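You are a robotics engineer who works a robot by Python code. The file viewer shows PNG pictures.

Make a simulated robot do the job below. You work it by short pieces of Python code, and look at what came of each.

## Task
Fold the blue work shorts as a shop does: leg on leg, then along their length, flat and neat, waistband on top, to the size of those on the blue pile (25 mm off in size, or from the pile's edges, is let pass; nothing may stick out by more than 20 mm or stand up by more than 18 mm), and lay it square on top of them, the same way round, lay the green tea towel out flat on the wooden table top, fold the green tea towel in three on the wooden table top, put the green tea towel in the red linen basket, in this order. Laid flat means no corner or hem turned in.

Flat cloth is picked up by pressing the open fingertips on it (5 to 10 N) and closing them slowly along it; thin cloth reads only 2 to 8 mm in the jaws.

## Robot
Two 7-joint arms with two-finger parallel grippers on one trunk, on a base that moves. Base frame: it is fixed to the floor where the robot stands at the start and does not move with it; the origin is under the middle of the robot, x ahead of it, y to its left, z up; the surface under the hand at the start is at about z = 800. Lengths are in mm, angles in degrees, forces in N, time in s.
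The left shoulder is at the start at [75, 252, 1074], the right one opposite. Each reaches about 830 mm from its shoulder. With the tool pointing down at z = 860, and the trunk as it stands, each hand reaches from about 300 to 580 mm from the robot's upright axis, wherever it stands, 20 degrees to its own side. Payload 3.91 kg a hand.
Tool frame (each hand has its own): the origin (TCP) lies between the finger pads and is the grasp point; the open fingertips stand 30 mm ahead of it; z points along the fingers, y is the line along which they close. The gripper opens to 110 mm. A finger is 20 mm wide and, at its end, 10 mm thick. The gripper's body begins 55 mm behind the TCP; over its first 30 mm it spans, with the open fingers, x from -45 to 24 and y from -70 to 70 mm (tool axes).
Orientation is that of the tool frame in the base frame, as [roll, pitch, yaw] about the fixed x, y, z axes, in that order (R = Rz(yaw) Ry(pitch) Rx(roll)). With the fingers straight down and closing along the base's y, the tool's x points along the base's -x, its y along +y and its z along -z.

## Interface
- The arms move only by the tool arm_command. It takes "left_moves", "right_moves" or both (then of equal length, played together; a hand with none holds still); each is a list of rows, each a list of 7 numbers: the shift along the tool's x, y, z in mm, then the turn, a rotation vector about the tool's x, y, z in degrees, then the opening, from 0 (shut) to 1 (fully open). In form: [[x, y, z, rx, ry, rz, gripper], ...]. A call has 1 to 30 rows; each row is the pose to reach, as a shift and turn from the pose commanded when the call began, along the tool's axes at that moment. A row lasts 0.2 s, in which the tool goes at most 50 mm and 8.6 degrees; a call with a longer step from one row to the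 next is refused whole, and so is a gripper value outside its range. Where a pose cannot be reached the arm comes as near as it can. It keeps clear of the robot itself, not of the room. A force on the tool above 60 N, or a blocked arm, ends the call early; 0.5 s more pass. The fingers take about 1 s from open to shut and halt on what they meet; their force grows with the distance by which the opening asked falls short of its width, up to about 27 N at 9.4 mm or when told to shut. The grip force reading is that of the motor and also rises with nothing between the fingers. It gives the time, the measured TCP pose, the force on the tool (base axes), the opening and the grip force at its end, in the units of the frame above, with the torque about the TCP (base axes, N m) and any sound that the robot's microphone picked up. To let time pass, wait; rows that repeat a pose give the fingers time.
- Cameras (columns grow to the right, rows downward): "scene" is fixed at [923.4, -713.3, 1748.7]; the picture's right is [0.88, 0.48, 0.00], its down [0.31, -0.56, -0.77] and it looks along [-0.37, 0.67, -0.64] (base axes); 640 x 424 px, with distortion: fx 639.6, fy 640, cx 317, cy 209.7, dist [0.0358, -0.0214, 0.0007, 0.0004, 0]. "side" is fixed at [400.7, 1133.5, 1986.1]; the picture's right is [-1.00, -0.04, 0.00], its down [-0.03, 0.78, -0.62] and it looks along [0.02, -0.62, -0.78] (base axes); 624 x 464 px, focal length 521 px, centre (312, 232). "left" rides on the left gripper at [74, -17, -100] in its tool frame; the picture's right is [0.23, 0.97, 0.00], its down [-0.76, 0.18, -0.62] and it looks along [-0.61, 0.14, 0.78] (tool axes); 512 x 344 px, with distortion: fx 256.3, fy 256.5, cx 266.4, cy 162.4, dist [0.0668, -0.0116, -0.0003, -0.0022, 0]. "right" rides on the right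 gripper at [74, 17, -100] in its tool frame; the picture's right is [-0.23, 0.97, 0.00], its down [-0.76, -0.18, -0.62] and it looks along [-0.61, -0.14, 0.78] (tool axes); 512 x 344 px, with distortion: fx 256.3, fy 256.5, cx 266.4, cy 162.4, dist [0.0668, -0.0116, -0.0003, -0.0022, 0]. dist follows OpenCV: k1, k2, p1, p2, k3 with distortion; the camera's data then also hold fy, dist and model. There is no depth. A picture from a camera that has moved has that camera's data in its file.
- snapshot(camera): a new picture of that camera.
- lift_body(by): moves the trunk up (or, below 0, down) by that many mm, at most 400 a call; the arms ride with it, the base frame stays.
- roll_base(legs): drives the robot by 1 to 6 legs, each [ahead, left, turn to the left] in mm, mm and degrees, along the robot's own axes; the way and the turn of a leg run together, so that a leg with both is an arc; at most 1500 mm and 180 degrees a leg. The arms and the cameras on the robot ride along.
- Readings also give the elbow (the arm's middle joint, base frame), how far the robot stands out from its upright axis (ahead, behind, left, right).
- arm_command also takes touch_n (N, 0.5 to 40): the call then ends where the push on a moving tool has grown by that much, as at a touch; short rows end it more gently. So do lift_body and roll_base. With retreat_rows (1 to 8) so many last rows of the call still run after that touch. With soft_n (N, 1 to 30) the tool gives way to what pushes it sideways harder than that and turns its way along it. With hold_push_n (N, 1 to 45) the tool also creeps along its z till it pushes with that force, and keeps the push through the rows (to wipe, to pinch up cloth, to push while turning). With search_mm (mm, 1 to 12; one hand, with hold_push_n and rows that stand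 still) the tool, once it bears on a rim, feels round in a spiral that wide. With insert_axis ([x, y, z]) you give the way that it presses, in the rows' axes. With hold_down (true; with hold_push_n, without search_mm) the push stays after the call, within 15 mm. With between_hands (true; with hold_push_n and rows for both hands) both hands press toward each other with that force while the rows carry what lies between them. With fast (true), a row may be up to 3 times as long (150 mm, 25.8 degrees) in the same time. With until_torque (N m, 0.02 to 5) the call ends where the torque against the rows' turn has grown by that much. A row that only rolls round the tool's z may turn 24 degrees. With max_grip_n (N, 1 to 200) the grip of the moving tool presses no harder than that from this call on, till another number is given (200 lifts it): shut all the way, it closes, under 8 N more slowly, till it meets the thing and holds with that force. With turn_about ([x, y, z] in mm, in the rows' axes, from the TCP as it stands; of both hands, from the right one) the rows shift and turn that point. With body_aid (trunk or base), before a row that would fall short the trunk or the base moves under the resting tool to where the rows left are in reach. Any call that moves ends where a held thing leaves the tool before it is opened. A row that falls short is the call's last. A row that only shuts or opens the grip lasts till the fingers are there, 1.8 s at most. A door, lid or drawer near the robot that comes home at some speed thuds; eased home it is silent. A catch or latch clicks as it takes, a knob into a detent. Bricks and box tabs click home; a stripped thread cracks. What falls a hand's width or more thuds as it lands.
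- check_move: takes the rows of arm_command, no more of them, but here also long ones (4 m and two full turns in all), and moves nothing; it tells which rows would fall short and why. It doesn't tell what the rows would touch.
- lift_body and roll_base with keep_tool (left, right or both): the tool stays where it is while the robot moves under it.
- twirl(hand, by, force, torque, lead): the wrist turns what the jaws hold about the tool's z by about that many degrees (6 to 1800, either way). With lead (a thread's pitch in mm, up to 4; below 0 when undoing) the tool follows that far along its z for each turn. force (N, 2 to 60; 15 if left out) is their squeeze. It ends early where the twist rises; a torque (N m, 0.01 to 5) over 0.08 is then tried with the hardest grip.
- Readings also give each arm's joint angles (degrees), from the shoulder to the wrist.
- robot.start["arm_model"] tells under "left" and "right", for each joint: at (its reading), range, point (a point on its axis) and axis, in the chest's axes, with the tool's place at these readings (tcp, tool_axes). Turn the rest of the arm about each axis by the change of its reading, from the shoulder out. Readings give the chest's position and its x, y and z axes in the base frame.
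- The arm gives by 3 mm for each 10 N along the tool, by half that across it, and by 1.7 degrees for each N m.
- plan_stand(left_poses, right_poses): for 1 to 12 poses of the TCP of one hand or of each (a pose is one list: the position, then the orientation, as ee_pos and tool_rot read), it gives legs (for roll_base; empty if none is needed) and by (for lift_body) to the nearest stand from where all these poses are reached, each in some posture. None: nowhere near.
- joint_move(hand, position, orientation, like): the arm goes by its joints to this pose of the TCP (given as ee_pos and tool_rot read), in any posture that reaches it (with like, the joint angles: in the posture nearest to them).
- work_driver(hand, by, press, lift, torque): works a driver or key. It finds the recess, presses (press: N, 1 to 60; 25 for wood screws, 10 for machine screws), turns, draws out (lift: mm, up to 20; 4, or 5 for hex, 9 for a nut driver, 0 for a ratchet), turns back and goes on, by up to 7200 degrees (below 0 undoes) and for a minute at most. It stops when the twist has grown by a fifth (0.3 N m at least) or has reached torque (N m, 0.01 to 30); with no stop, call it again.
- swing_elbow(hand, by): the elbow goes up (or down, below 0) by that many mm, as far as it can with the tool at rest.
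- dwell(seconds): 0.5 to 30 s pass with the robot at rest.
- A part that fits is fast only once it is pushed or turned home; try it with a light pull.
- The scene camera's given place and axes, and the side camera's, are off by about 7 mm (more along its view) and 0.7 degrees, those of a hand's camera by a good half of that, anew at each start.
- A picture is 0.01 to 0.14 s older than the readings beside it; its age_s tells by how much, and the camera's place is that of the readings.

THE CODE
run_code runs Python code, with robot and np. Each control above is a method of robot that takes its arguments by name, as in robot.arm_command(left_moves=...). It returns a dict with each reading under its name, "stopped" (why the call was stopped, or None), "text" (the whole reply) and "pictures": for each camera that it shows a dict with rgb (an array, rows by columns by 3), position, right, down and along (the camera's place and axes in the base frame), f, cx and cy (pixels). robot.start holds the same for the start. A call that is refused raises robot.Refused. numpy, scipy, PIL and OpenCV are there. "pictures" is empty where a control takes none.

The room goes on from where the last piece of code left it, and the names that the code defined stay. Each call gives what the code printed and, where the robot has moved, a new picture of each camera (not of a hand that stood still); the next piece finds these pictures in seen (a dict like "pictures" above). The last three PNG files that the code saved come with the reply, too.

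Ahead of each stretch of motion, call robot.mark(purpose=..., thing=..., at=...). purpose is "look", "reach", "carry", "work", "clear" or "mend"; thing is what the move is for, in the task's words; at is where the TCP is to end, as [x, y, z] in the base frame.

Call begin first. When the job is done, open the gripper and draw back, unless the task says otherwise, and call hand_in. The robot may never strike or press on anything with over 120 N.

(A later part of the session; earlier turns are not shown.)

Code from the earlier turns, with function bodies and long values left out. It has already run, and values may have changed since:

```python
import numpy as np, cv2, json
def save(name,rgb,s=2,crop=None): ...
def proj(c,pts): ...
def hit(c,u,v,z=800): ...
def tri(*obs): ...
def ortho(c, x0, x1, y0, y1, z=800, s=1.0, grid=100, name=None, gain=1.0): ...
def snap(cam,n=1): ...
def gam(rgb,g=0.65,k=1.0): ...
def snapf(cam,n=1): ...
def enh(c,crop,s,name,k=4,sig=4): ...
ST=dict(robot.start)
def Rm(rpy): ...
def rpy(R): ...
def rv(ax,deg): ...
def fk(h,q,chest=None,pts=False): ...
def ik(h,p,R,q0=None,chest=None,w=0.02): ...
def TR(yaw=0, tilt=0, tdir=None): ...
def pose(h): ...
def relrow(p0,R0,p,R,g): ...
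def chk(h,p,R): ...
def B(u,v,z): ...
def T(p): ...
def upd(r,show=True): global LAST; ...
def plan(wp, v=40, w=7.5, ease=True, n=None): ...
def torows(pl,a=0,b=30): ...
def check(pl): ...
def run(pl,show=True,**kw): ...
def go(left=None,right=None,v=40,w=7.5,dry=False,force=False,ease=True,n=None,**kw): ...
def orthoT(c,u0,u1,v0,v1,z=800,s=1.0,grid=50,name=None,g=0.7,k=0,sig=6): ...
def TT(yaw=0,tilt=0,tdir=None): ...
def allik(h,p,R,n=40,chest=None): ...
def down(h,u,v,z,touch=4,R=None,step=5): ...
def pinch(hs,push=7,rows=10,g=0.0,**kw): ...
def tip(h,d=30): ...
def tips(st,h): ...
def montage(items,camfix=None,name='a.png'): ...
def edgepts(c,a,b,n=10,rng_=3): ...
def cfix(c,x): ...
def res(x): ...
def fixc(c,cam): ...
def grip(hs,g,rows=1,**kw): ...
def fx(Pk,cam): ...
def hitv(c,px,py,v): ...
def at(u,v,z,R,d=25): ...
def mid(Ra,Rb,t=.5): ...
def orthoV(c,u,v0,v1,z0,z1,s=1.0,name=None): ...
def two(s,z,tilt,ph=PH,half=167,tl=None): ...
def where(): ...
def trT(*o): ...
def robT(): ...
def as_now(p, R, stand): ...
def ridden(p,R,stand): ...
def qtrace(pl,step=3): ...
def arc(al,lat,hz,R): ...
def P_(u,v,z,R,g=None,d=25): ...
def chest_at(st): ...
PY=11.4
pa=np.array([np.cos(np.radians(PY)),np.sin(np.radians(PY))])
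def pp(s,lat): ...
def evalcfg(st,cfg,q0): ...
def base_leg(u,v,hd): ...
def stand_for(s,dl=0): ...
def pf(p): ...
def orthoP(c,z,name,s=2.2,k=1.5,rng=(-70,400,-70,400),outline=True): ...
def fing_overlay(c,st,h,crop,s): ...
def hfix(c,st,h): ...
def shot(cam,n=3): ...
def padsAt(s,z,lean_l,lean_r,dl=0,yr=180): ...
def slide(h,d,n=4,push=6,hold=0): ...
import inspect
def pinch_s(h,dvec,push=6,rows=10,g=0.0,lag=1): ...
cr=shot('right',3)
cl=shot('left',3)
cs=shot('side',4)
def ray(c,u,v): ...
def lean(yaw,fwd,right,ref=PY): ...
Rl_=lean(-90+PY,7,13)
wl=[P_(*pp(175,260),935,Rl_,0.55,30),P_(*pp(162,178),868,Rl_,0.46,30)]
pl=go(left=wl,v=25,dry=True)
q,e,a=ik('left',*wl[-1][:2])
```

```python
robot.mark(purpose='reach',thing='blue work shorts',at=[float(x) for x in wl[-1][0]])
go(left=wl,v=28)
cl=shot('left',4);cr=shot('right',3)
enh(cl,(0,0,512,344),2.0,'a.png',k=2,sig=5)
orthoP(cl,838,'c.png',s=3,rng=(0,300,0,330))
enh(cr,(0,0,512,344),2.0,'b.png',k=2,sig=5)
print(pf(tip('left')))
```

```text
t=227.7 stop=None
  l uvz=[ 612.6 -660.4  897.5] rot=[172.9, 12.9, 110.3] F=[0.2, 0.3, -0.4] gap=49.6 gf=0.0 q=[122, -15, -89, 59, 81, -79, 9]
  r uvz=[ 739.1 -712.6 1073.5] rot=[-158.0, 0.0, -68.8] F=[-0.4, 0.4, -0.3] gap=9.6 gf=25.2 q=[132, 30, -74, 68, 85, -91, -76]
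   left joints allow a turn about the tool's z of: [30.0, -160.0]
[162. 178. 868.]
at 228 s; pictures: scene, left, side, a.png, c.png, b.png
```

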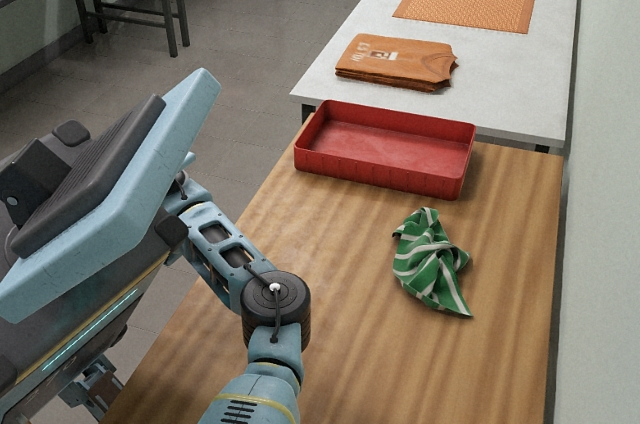

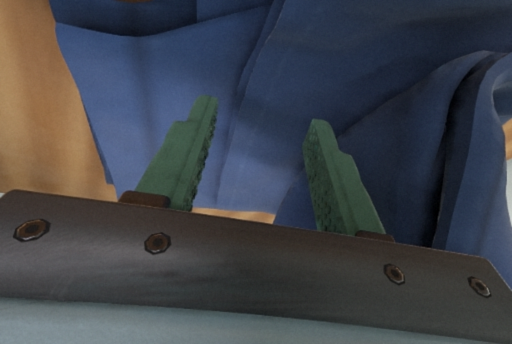

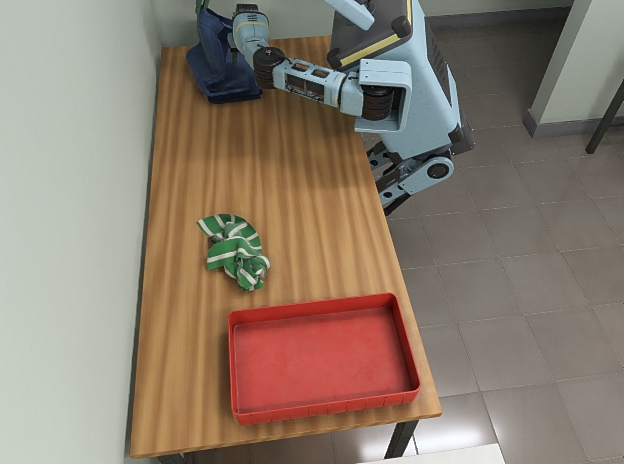

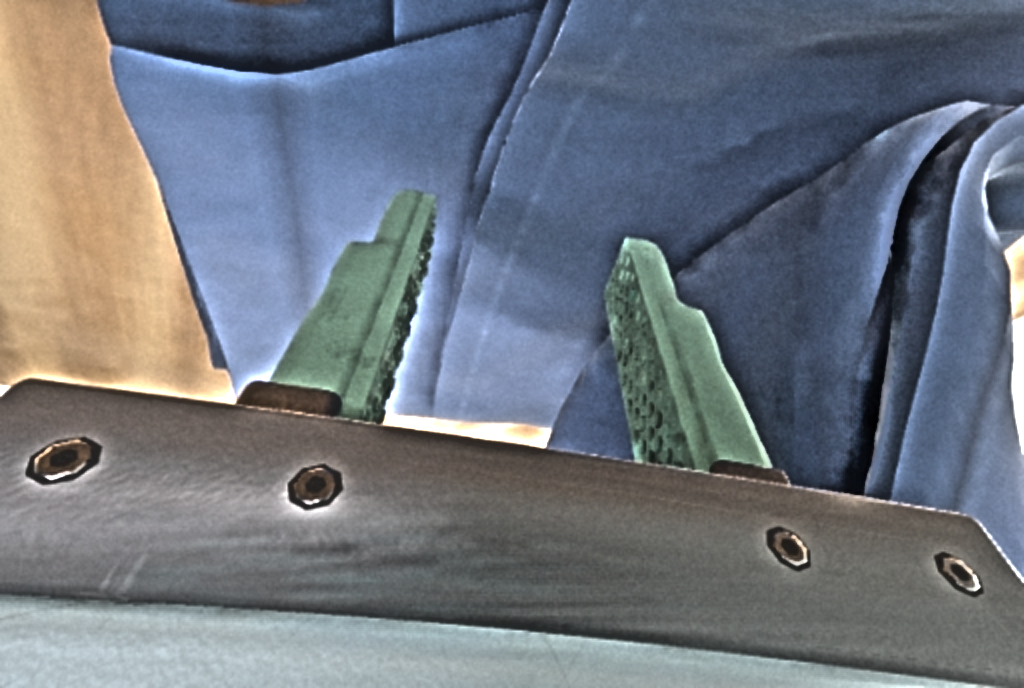

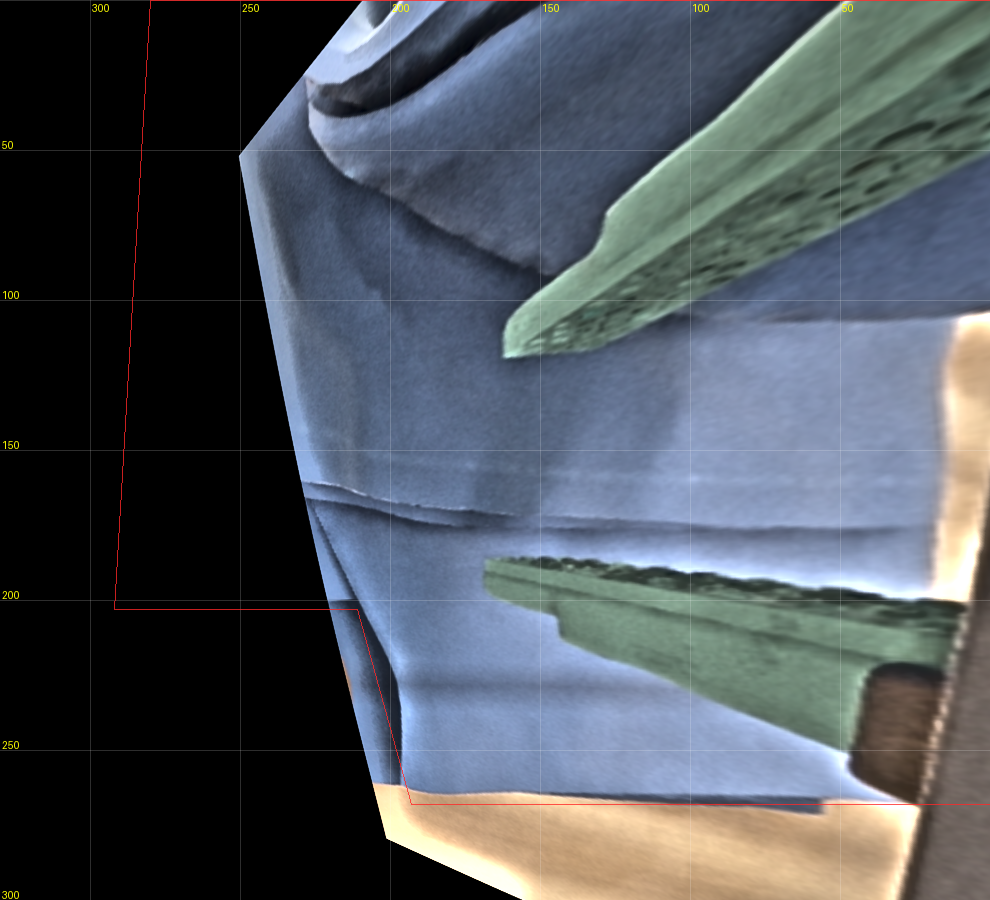

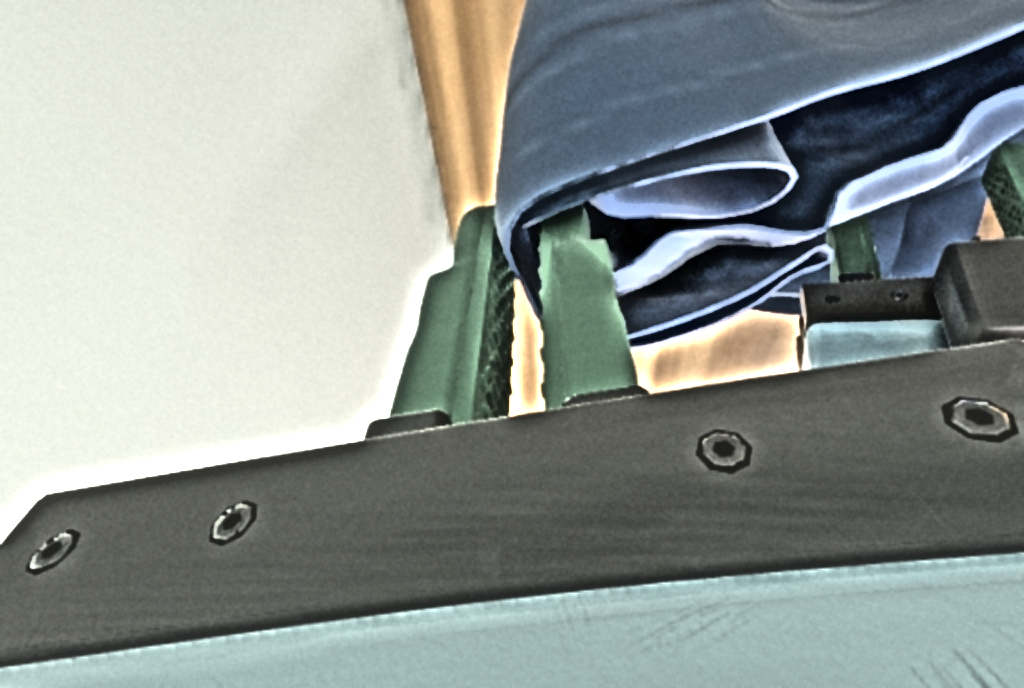

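```python
w2=P_(*pp(158,173),824,Rl_,None,30)
robot.mark(purpose='reach',thing='blue work shorts',at=[float(x) for x in w2[0]])
go(left=[P_(*pp(158,174),850,Rl_,None,30)],v=14)
r=down('left',*T(w2[0]),touch=5,step=3)
print(pf(tip('left')))
cl=shot('left',3);enh(cl,(130,20,400,220),3.6,'a.png',k=2,sig=5)
```

```text
t=228.7 stop=None
  l uvz=[ 616.9 -663.2  878.8] rot=[172.9, 13.0, 110.3] F=[0.1, 0.3, -0.3] gap=49.6 gf=0.0 q=[118, -16, -87, 57, 77, -79, 8]
  r uvz=[ 739.2 -712.7 1073.3] rot=[-158.0, 0.0, -68.8] F=[-0.5, 0.2, -0.4] gap=9.6 gf=25.3 q=[132, 30, -74, 68, 85, -91, -76]
   left joints allow a turn about the tool's z of: [30.0, -160.0]
t=230.7 stop=stopped in row 8 (left hand): the force on the tool changed by as much as was asked; the commanded pose now lies on the row's line, as far along as the tool got
  l uvz=[ 617.  -663.2  866.1] rot=[173.0, 13.1, 110.3] F=[0.2, 0.1, 2.6] gap=49.6 gf=0.0 q=[117, -16, -88, 57, 76, -78, 8]
  r uvz=[ 738.8 -712.8 1073.4] rot=[-158.0, 0.0, -68.8] F=[-0.2, -0.1, -0.6] gap=9.6 gf=25.2 q=[132, 30, -74, 68, 85, -91, -76]
   left joints allow a turn about the tool's z of: [50.0, -160.0] | stopped in row 8 (left hand): the force on the tool changed by as much as was asked; the commanded pose now lies on the row's line, as far along as the tool got
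[158. 174. 837.]
at 231 s; pictures: scene, left, side, a.png
```

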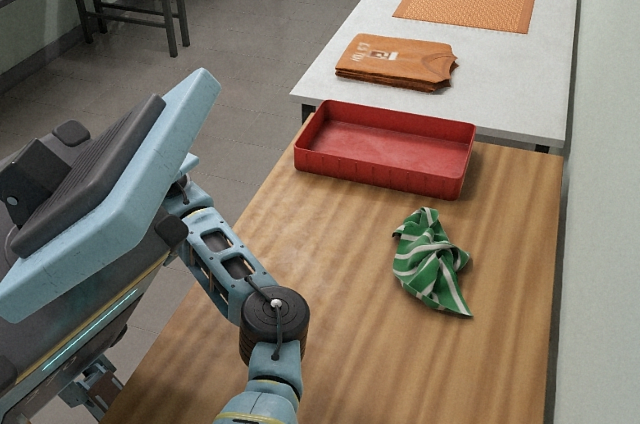

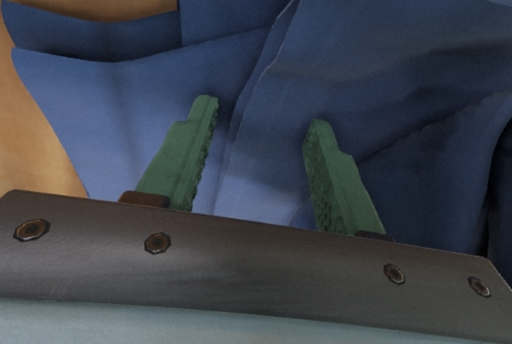

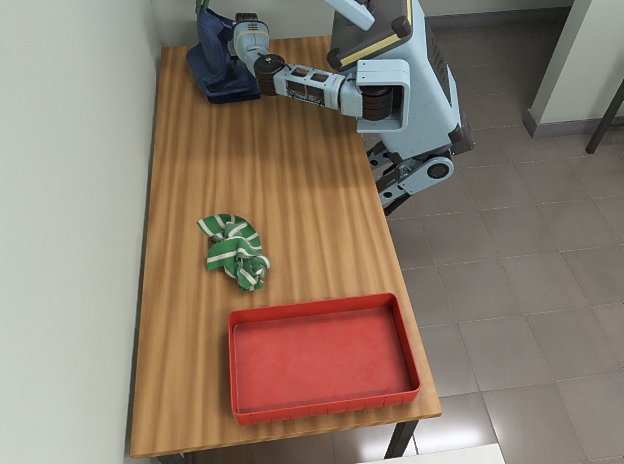

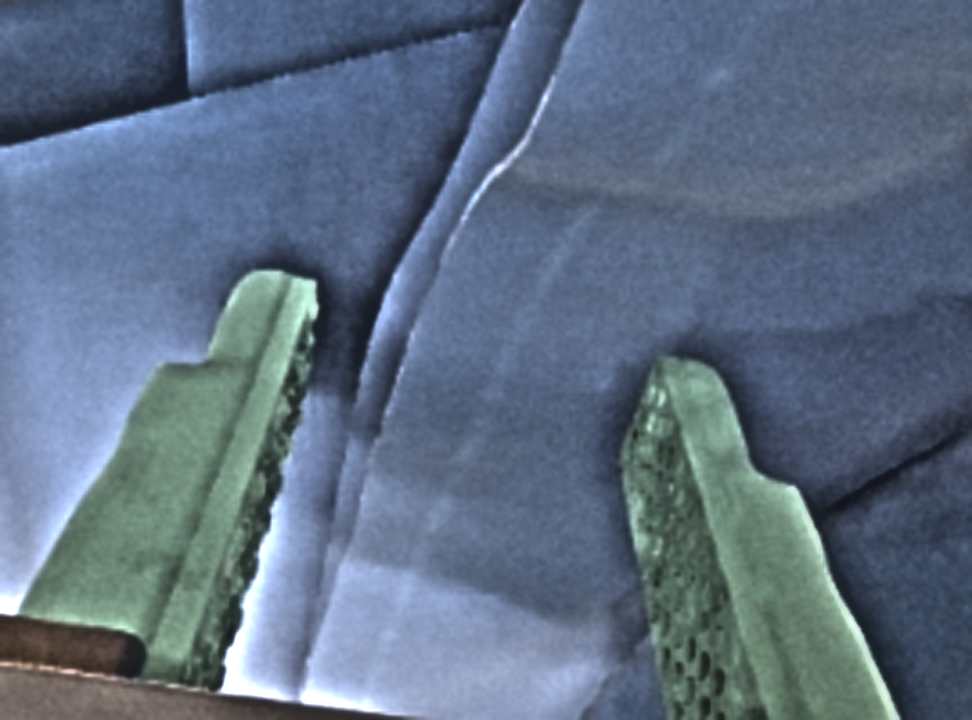

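```python
dv=B(*(pa*16),0)
robot.mark(purpose='reach',thing='blue work shorts',at=[float(x) for x in pose('left')[0]+dv])
r=pinch_s('left',dv,push=6,rows=9,lag=0)
print(pf(tip('left')))
cl=shot('left',3);enh(cl,(60,0,460,260),2.6,'a.png',k=2,sig=5)
cs=shot('side',3);enh(cs,(170,0,300,115),7,'b.png',k=2,sig=4)
```

```text
t=233.7 stop=None
  l uvz=[ 632.4 -661.2  867.5] rot=[172.8, 13.4, 110.0] F=[-1.3, -0.2, 6.0] gap=6.2 gf=19.0 q=[117, -16, -87, 54, 76, -78, 4]
  r uvz=[ 738.6 -712.7 1073.6] rot=[-158.0, 0.0, -68.8] F=[0.0, 0.0, -0.4] gap=9.6 gf=25.5 q=[132, 30, -74, 68, 85, -91, -76]
   left joints allow a turn about the tool's z of: [60.0, -170.0]
[143. 173. 839.]
at 234 s; pictures: scene, left, side, a.png, b.png
```

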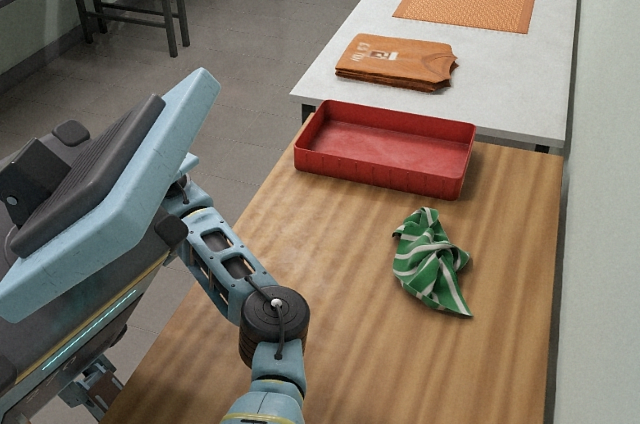

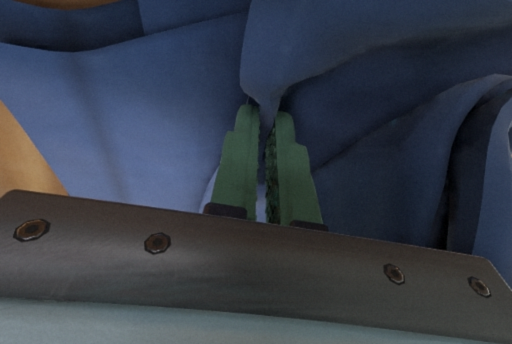

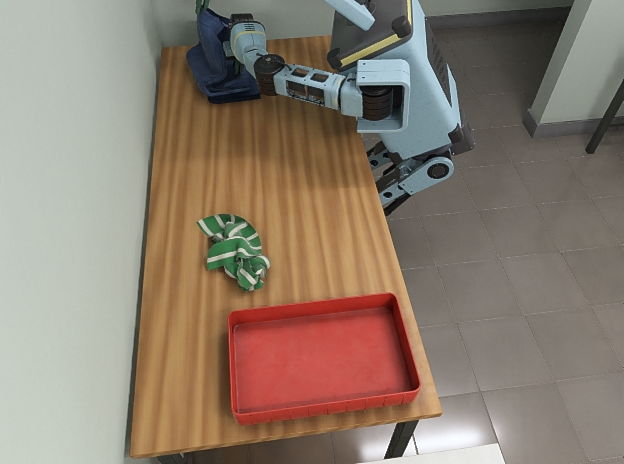

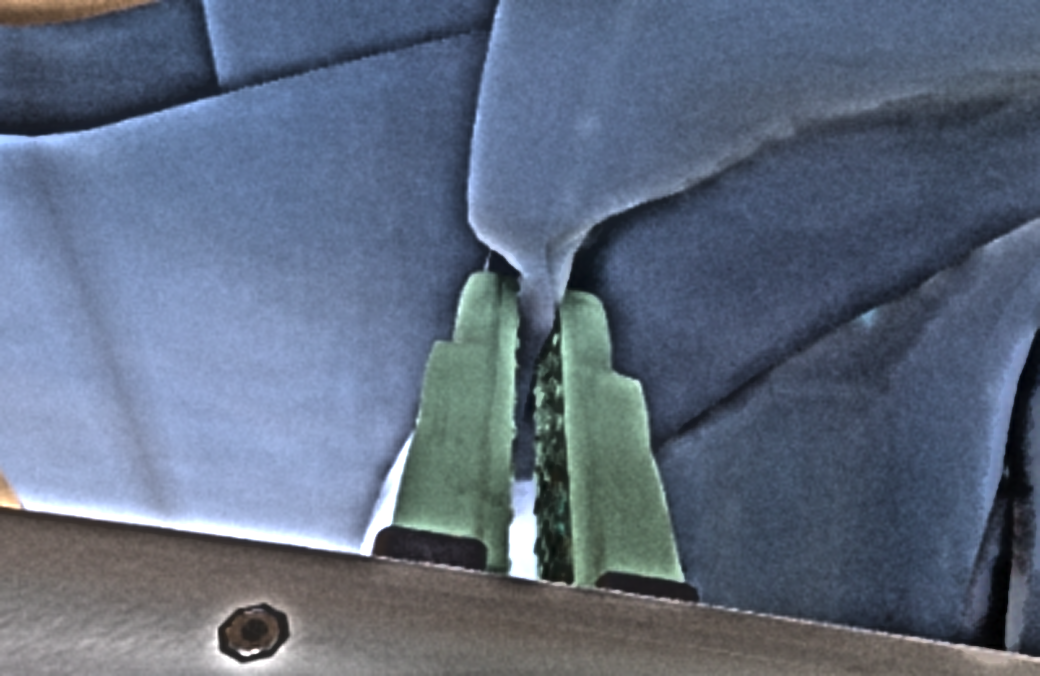

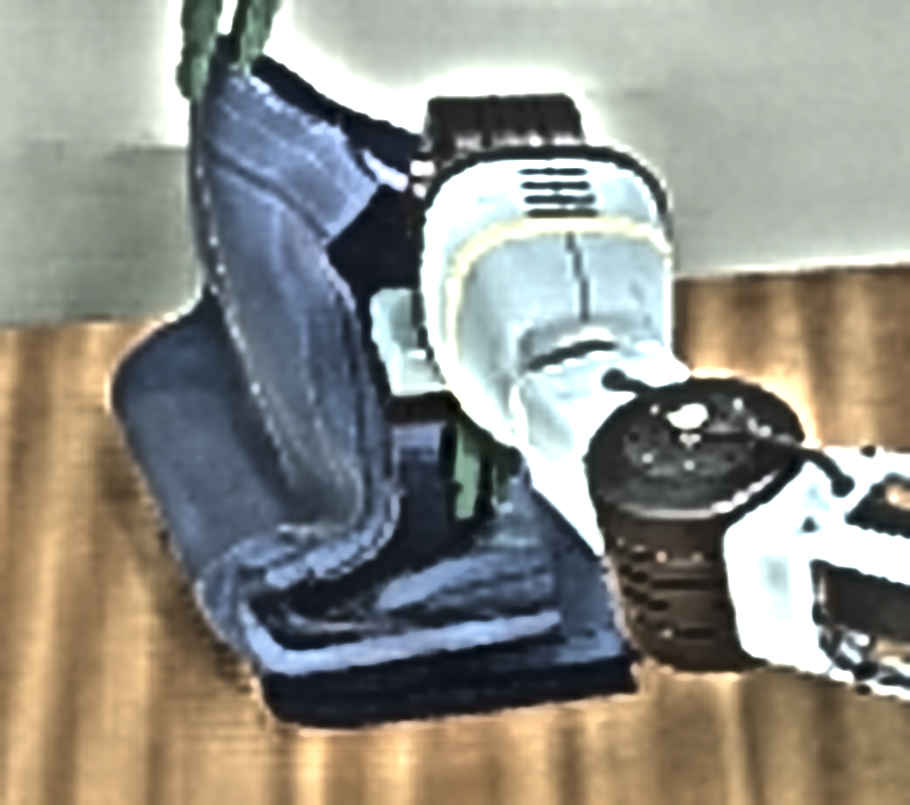

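```python
p0=pose('left')[0]
wl=[(p0+B(*(-pa*8),7),None,None),(p0+B(*(-pa*31),8),None,None)]
robot.mark(purpose='work',thing='blue work shorts',at=[float(x) for x in wl[-1][0]])
go(left=wl,v=7)
print(pf(tip('left')))
cl=shot('left',3);enh(cl,(0,0,512,300),2.0,'a.png',k=2,sig=5)
cs=shot('side',3);enh(cs,(170,0,300,115),7,'b.png',k=2,sig=4)
cr=shot('right',3);enh(cr,(250,0,512,200),3.5,'c.png',k=2,sig=5)
```

```text
t=235.7 stop=None
  l uvz=[ 603.4 -666.8  872.9] rot=[172.9, 12.9, 110.1] F=[1.6, 0.6, 0.6] gap=4.3 gf=27.0 q=[117, -16, -87, 59, 75, -80, 10]
  r uvz=[ 739.2 -712.8 1073.3] rot=[-158.0, 0.0, -68.8] F=[-0.2, 0.2, -0.7] gap=9.6 gf=25.0 q=[132, 30, -74, 68, 85, -91, -76]
   left joints allow a turn about the tool's z of: [20.0, -150.0]
[172. 173. 844.]
at 237 s; pictures: scene, left, side, a.png, b.png, c.png
```

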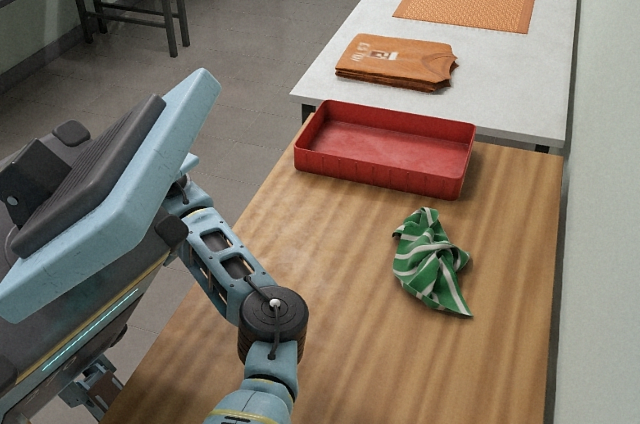

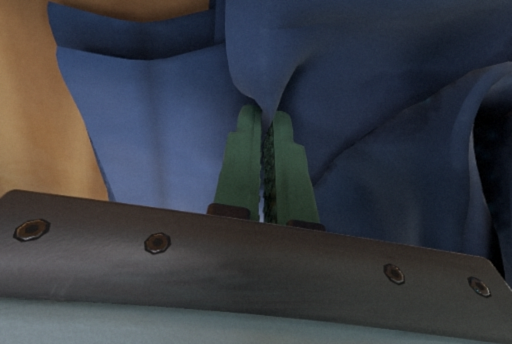

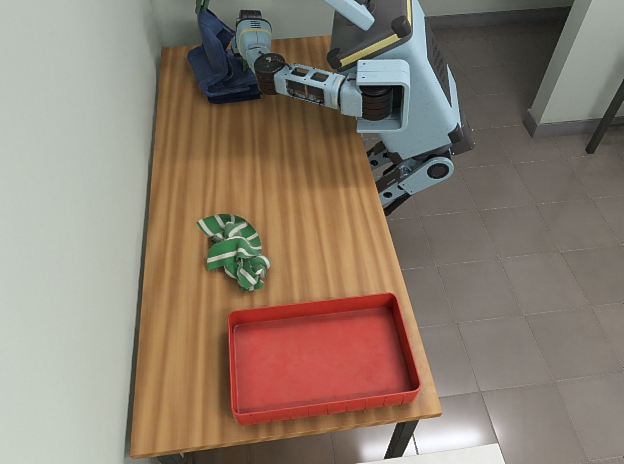

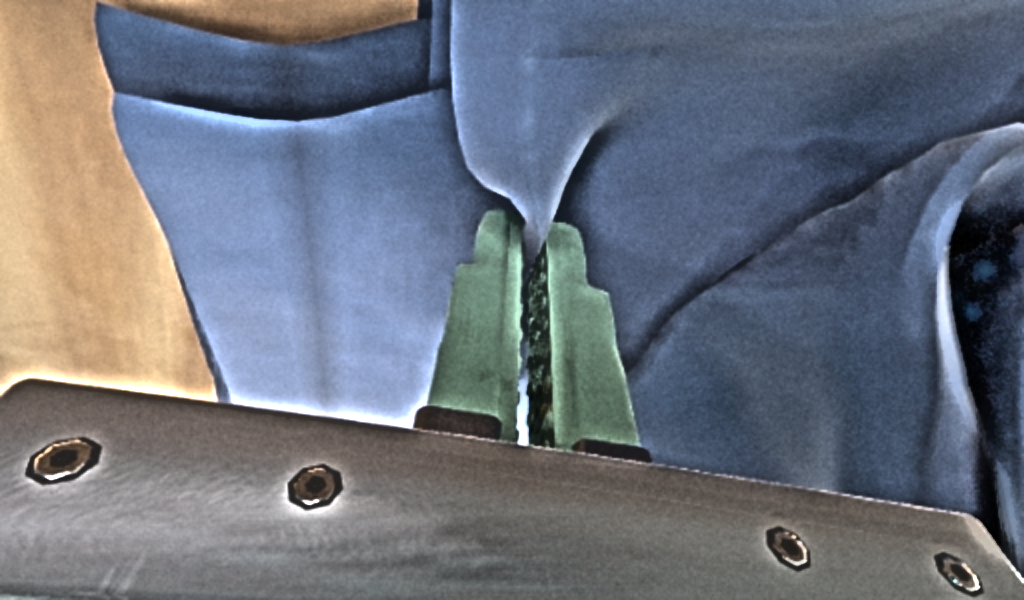

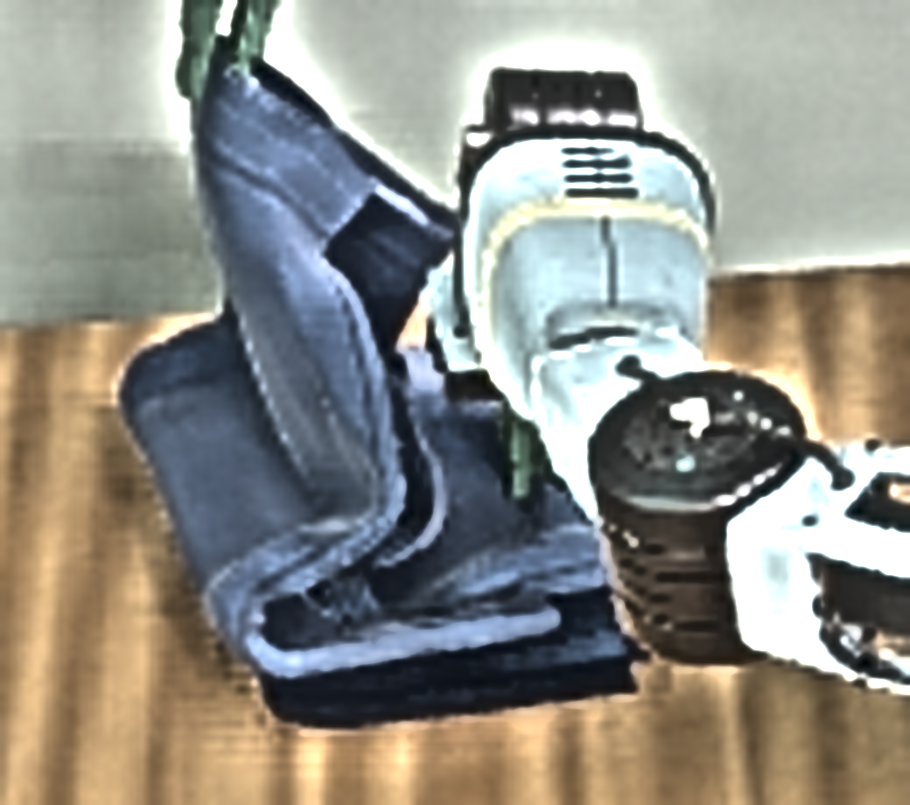

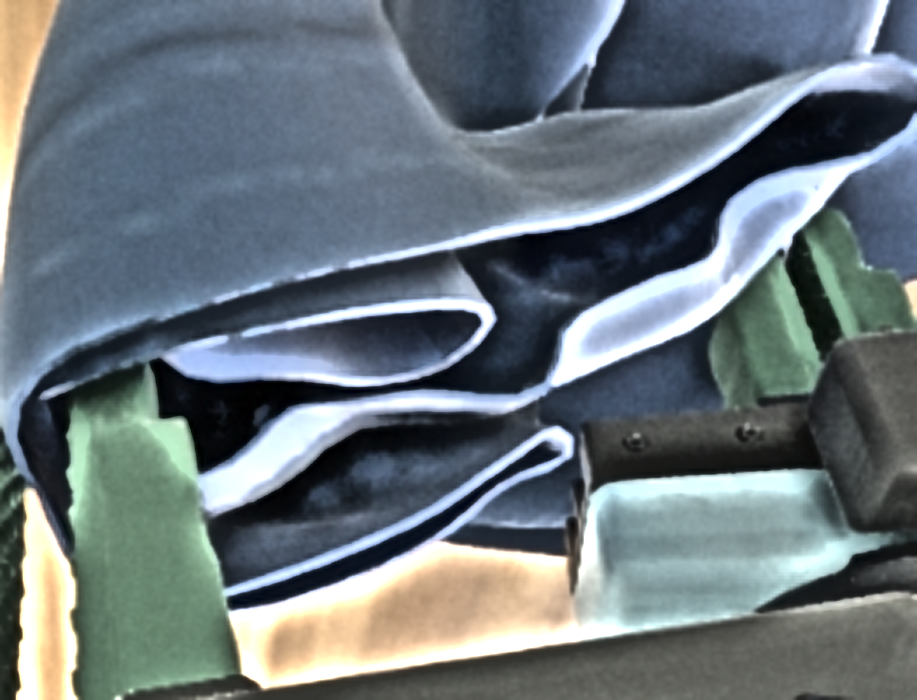

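```python
Rl2=lean(-90+PY,18,9)
wl=[P_(*pp(160,170),862,mid(Rl_,Rl2),None,30),P_(*pp(140,166),862,Rl2,None,30)]
robot.mark(purpose='mend',thing='blue work shorts',at=[float(x) for x in wl[-1][0]])
go(left=wl,v=9,w=3)
print(pf(tip('left')))
cl=shot('left',4);enh(cl,(0,0,512,300),2.0,'a.png',k=2,sig=5)
cs=shot('side',3);enh(cs,(170,0,300,115),7,'b.png',k=2,sig=4)
orthoP(cl,834,'c.png',s=3,rng=(0,300,0,330))
```

```text
rows 7 CHECK: left hand would fall short: row 2, 3, 4, 5, 6, 7 (row 2: the arm would meet the robot's body; short by 8.0 mm and 2.0 degrees; no clear posture reaches the last pose from here; it does with the base 0.0 mm ahead and -100.0 to the left; it does with the tool turned by [-6.0, -14.0, -2.0] degrees about the base axes; with body_aid the robot looks for a place from which the rows are in reach)
Traceback (most recent call last):
  File "code88", line 4, in <module>
    go(left=wl,v=9,w=3)
    ~~^^^^^^^^^^^^^^^^^
  File "code7", line 74, in go
    if not dry: raise RuntimeError('not run')
                ^^^^^^^^^^^^^^^^^^^^^^^^^^^^^
RuntimeError: not run
at 237 s; pictures: scene, side
```

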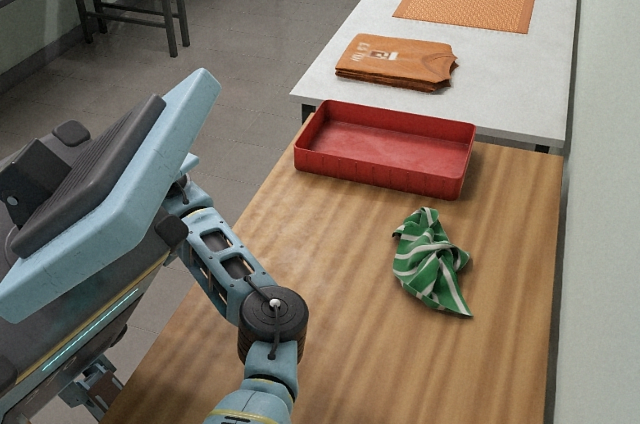

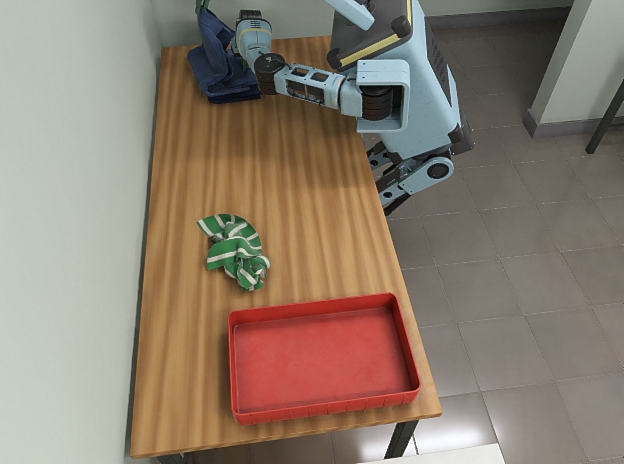

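```python
for fw,rt in [(15,13),(15,16),(18,18),(18,21),(12,14)]:
    R_=lean(-90+PY,fw,rt)
    w=[P_(*pp(160,172),858,mid(Rl_,R_),None,30),P_(*pp(140,170),858,R_,None,30),P_(*pp(150,170),834,R_,None,30),P_(*pp(190,170),834,R_,None,30),P_(*pp(200,170),845,R_,None,30)]
    print(fw,rt,check(plan({'left':w},v=12))[:150])
```

```text
15 13 left hand would fall short: row 2, 3, 4, 5, 6, 7, 8, 9, 10, 11, 12 (row 2: the arm would meet the robot's body; short by 7.0 mm and 1.0 degrees; no cl
15 16 every row is in reach
18 18 every row is in reach
18 21 every row is in reach
12 14 left hand would fall short: row 9, 10, 11, 12 (row 9: the arm would meet the robot's body; short by 9.0 mm and 0.0 degrees; no clear posture reaches t
at 237 s; pictures: scene, side
```

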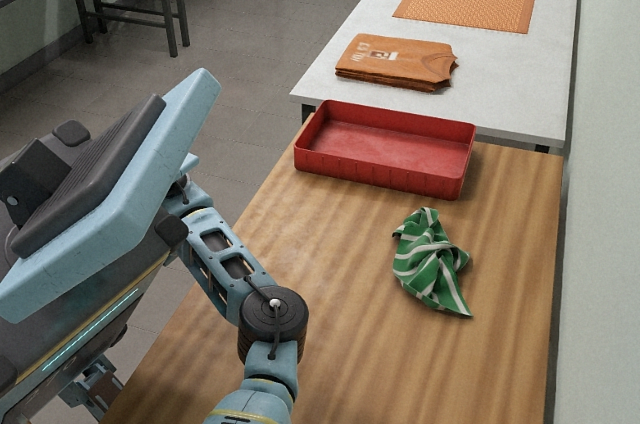

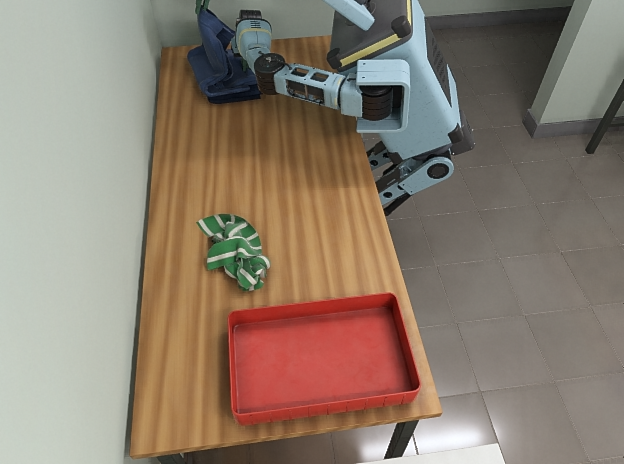

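```python
Rl2=lean(-90+PY,18,18)
wl=[P_(*pp(160,172),858,mid(Rl_,Rl2),None,30),P_(*pp(140,170),858,Rl2,None,30)]
robot.mark(purpose='mend',thing='blue work shorts',at=[float(x) for x in wl[-1][0]])
go(left=wl,v=9,w=3)
print(pf(tip('left')))
cl=shot('left',4);enh(cl,(0,0,512,300),2.0,'a.png',k=2,sig=5)
cs=shot('side',3);enh(cs,(170,0,300,115),7,'b.png',k=2,sig=4)
orthoP(cl,834,'c.png',s=3,rng=(0,300,0,330))
```

```text
t=238.5 stop=None
  l uvz=[ 629.5 -661.8  885.1] rot=[161.5, 17.8, 108.3] F=[0.0, 0.3, -0.4] gap=4.3 gf=27.4 q=[119, -13, -90, 66, 66, -76, 16]
  r uvz=[ 739.  -712.9 1073.3] rot=[-158.0, 0.0, -68.8] F=[-0.1, -0.1, -0.6] gap=9.6 gf=25.1 q=[132, 30, -74, 68, 85, -91, -76]
   left joints allow a turn about the tool's z of: [150.0, -170.0]
[140. 170. 858.]
at 239 s; pictures: scene, left, side, a.png, b.png, c.png
```

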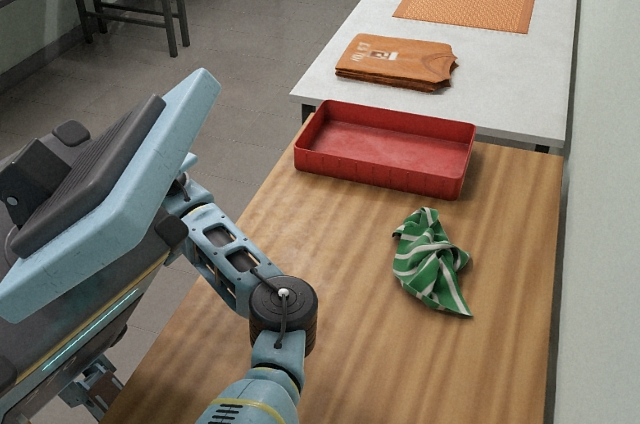

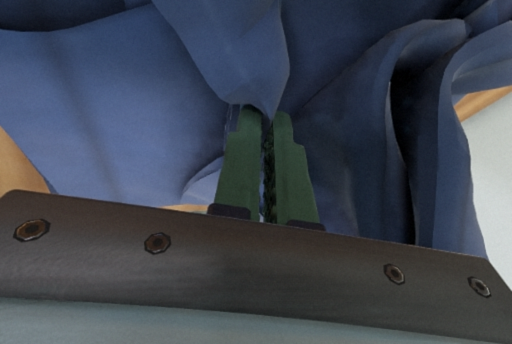

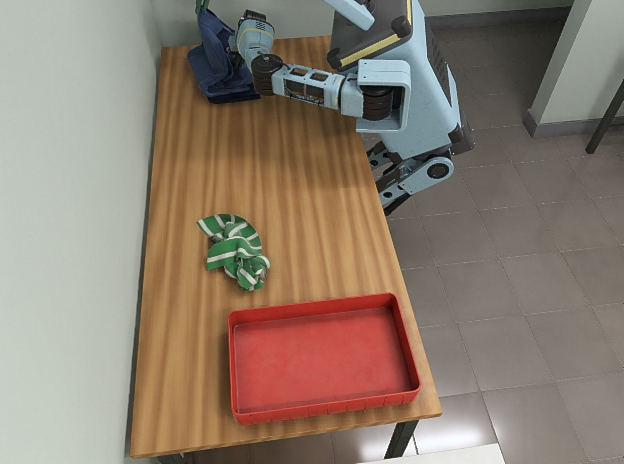

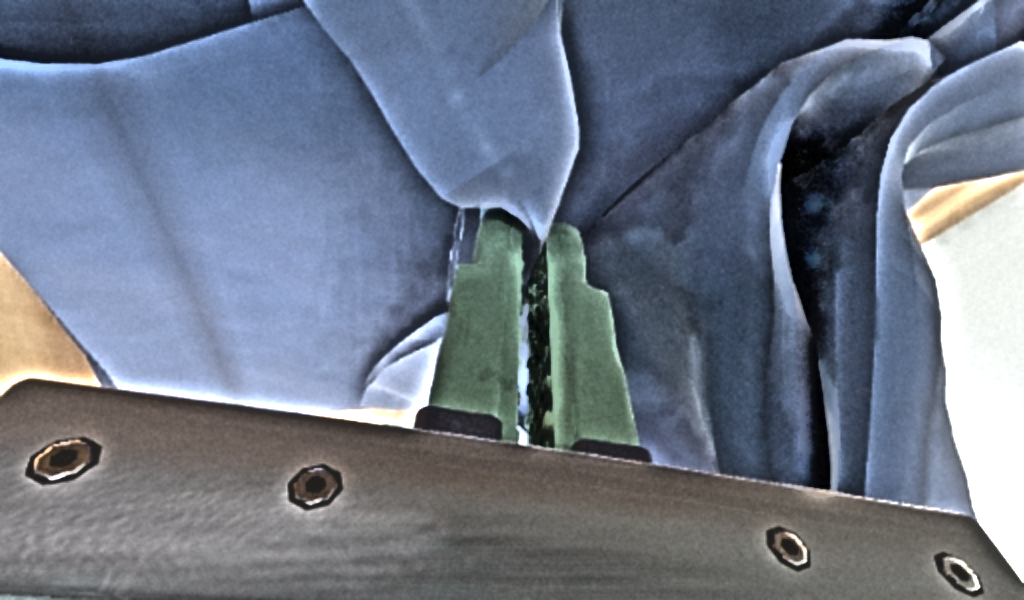

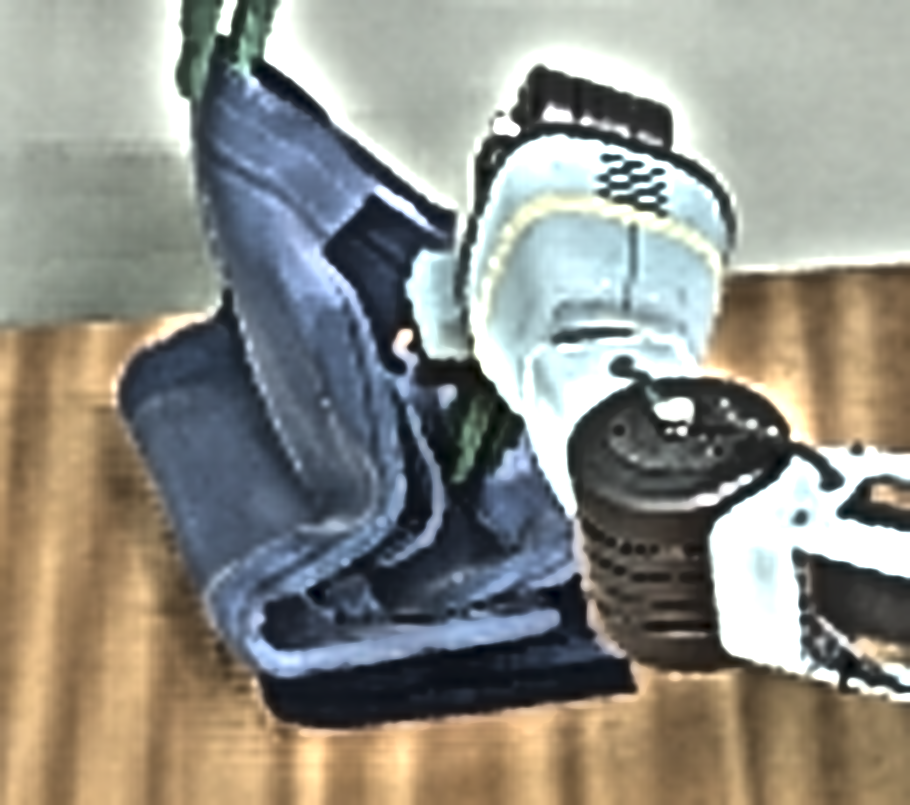

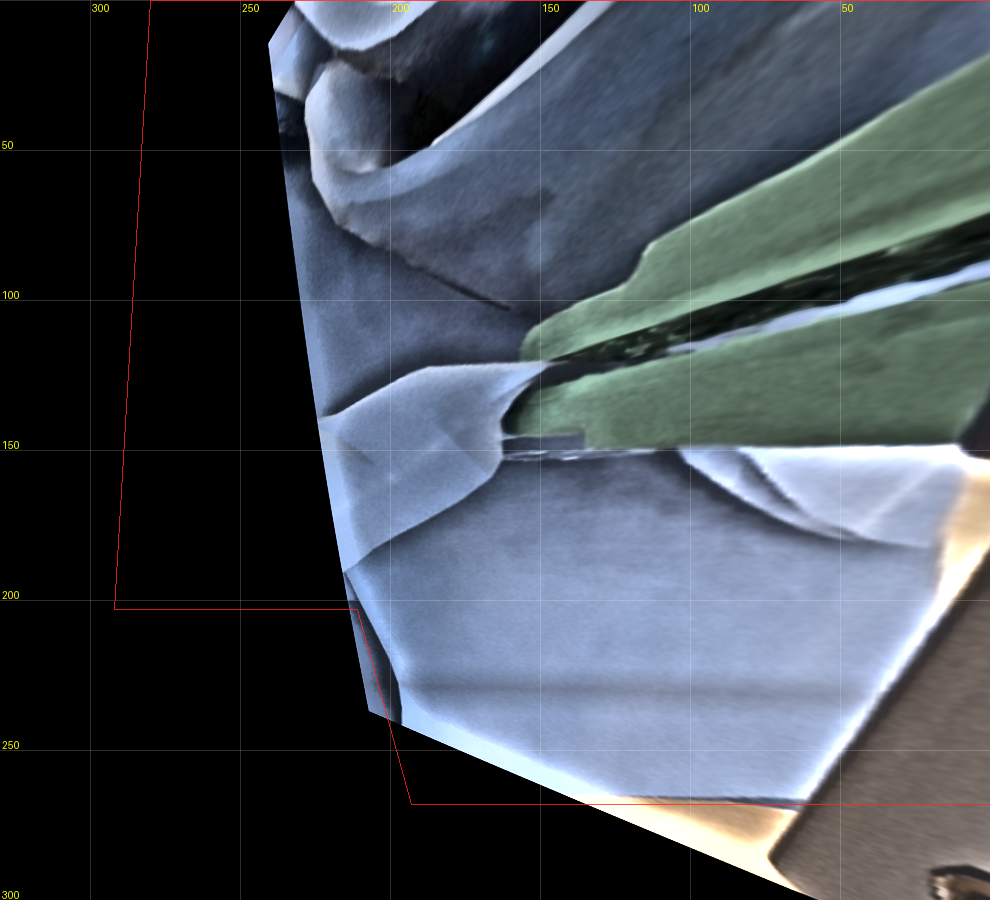

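```python
w2=P_(*pp(129,163),826,Rl2,None,30)
robot.mark(purpose='mend',thing='blue work shorts',at=[float(x) for x in w2[0]])
go(left=[P_(*pp(129,164),851,Rl2,None,30)],v=9)
r=down('left',*T(w2[0]),touch=5,step=3)
print(pf(tip('left')))
cl=shot('left',4);enh(cl,(100,20,400,220),3.2,'a.png',k=2,sig=5)
orthoP(cl,834,'c.png',s=3,rng=(0,300,0,330))
```

```text
t=239.7 stop=None
  l uvz=[ 642.2 -666.3  878.3] rot=[161.4, 17.7, 108.2] F=[0.0, 0.4, -0.6] gap=4.3 gf=26.6 q=[119, -14, -90, 61, 66, -75, 13]
  r uvz=[ 739.1 -712.8 1073.4] rot=[-158.0, 0.0, -68.8] F=[0.3, 0.1, -0.6] gap=9.6 gf=25.3 q=[132, 30, -74, 68, 85, -91, -76]
   left joints allow a turn about the tool's z of: [100.0, -170.0]
t=241.2 stop=stopped in row 5 (left hand): the force on the tool changed by as much as was asked; the commanded pose now lies on the row's line, as far along as the tool got
  l uvz=[ 642.1 -666.4  873.4] rot=[161.3, 17.8, 108.1] F=[-0.5, 0.8, 1.8] gap=4.3 gf=27.4 q=[118, -15, -90, 61, 65, -75, 13]
  r uvz=[ 738.9 -712.8 1073.4] rot=[-158.0, 0.0, -68.8] F=[-0.1, 0.0, -0.2] gap=9.6 gf=25.5 q=[132, 30, -74, 68, 85, -91, -76]
   left joints allow a turn about the tool's z of: [100.0, -170.0] | stopped in row 5 (left hand): the force on the tool changed by as much as was asked; the commanded pose now lies on the row's line, as far along as the tool got
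[129. 163. 846.]
at 241 s; pictures: scene, left, side, a.png, c.png
```

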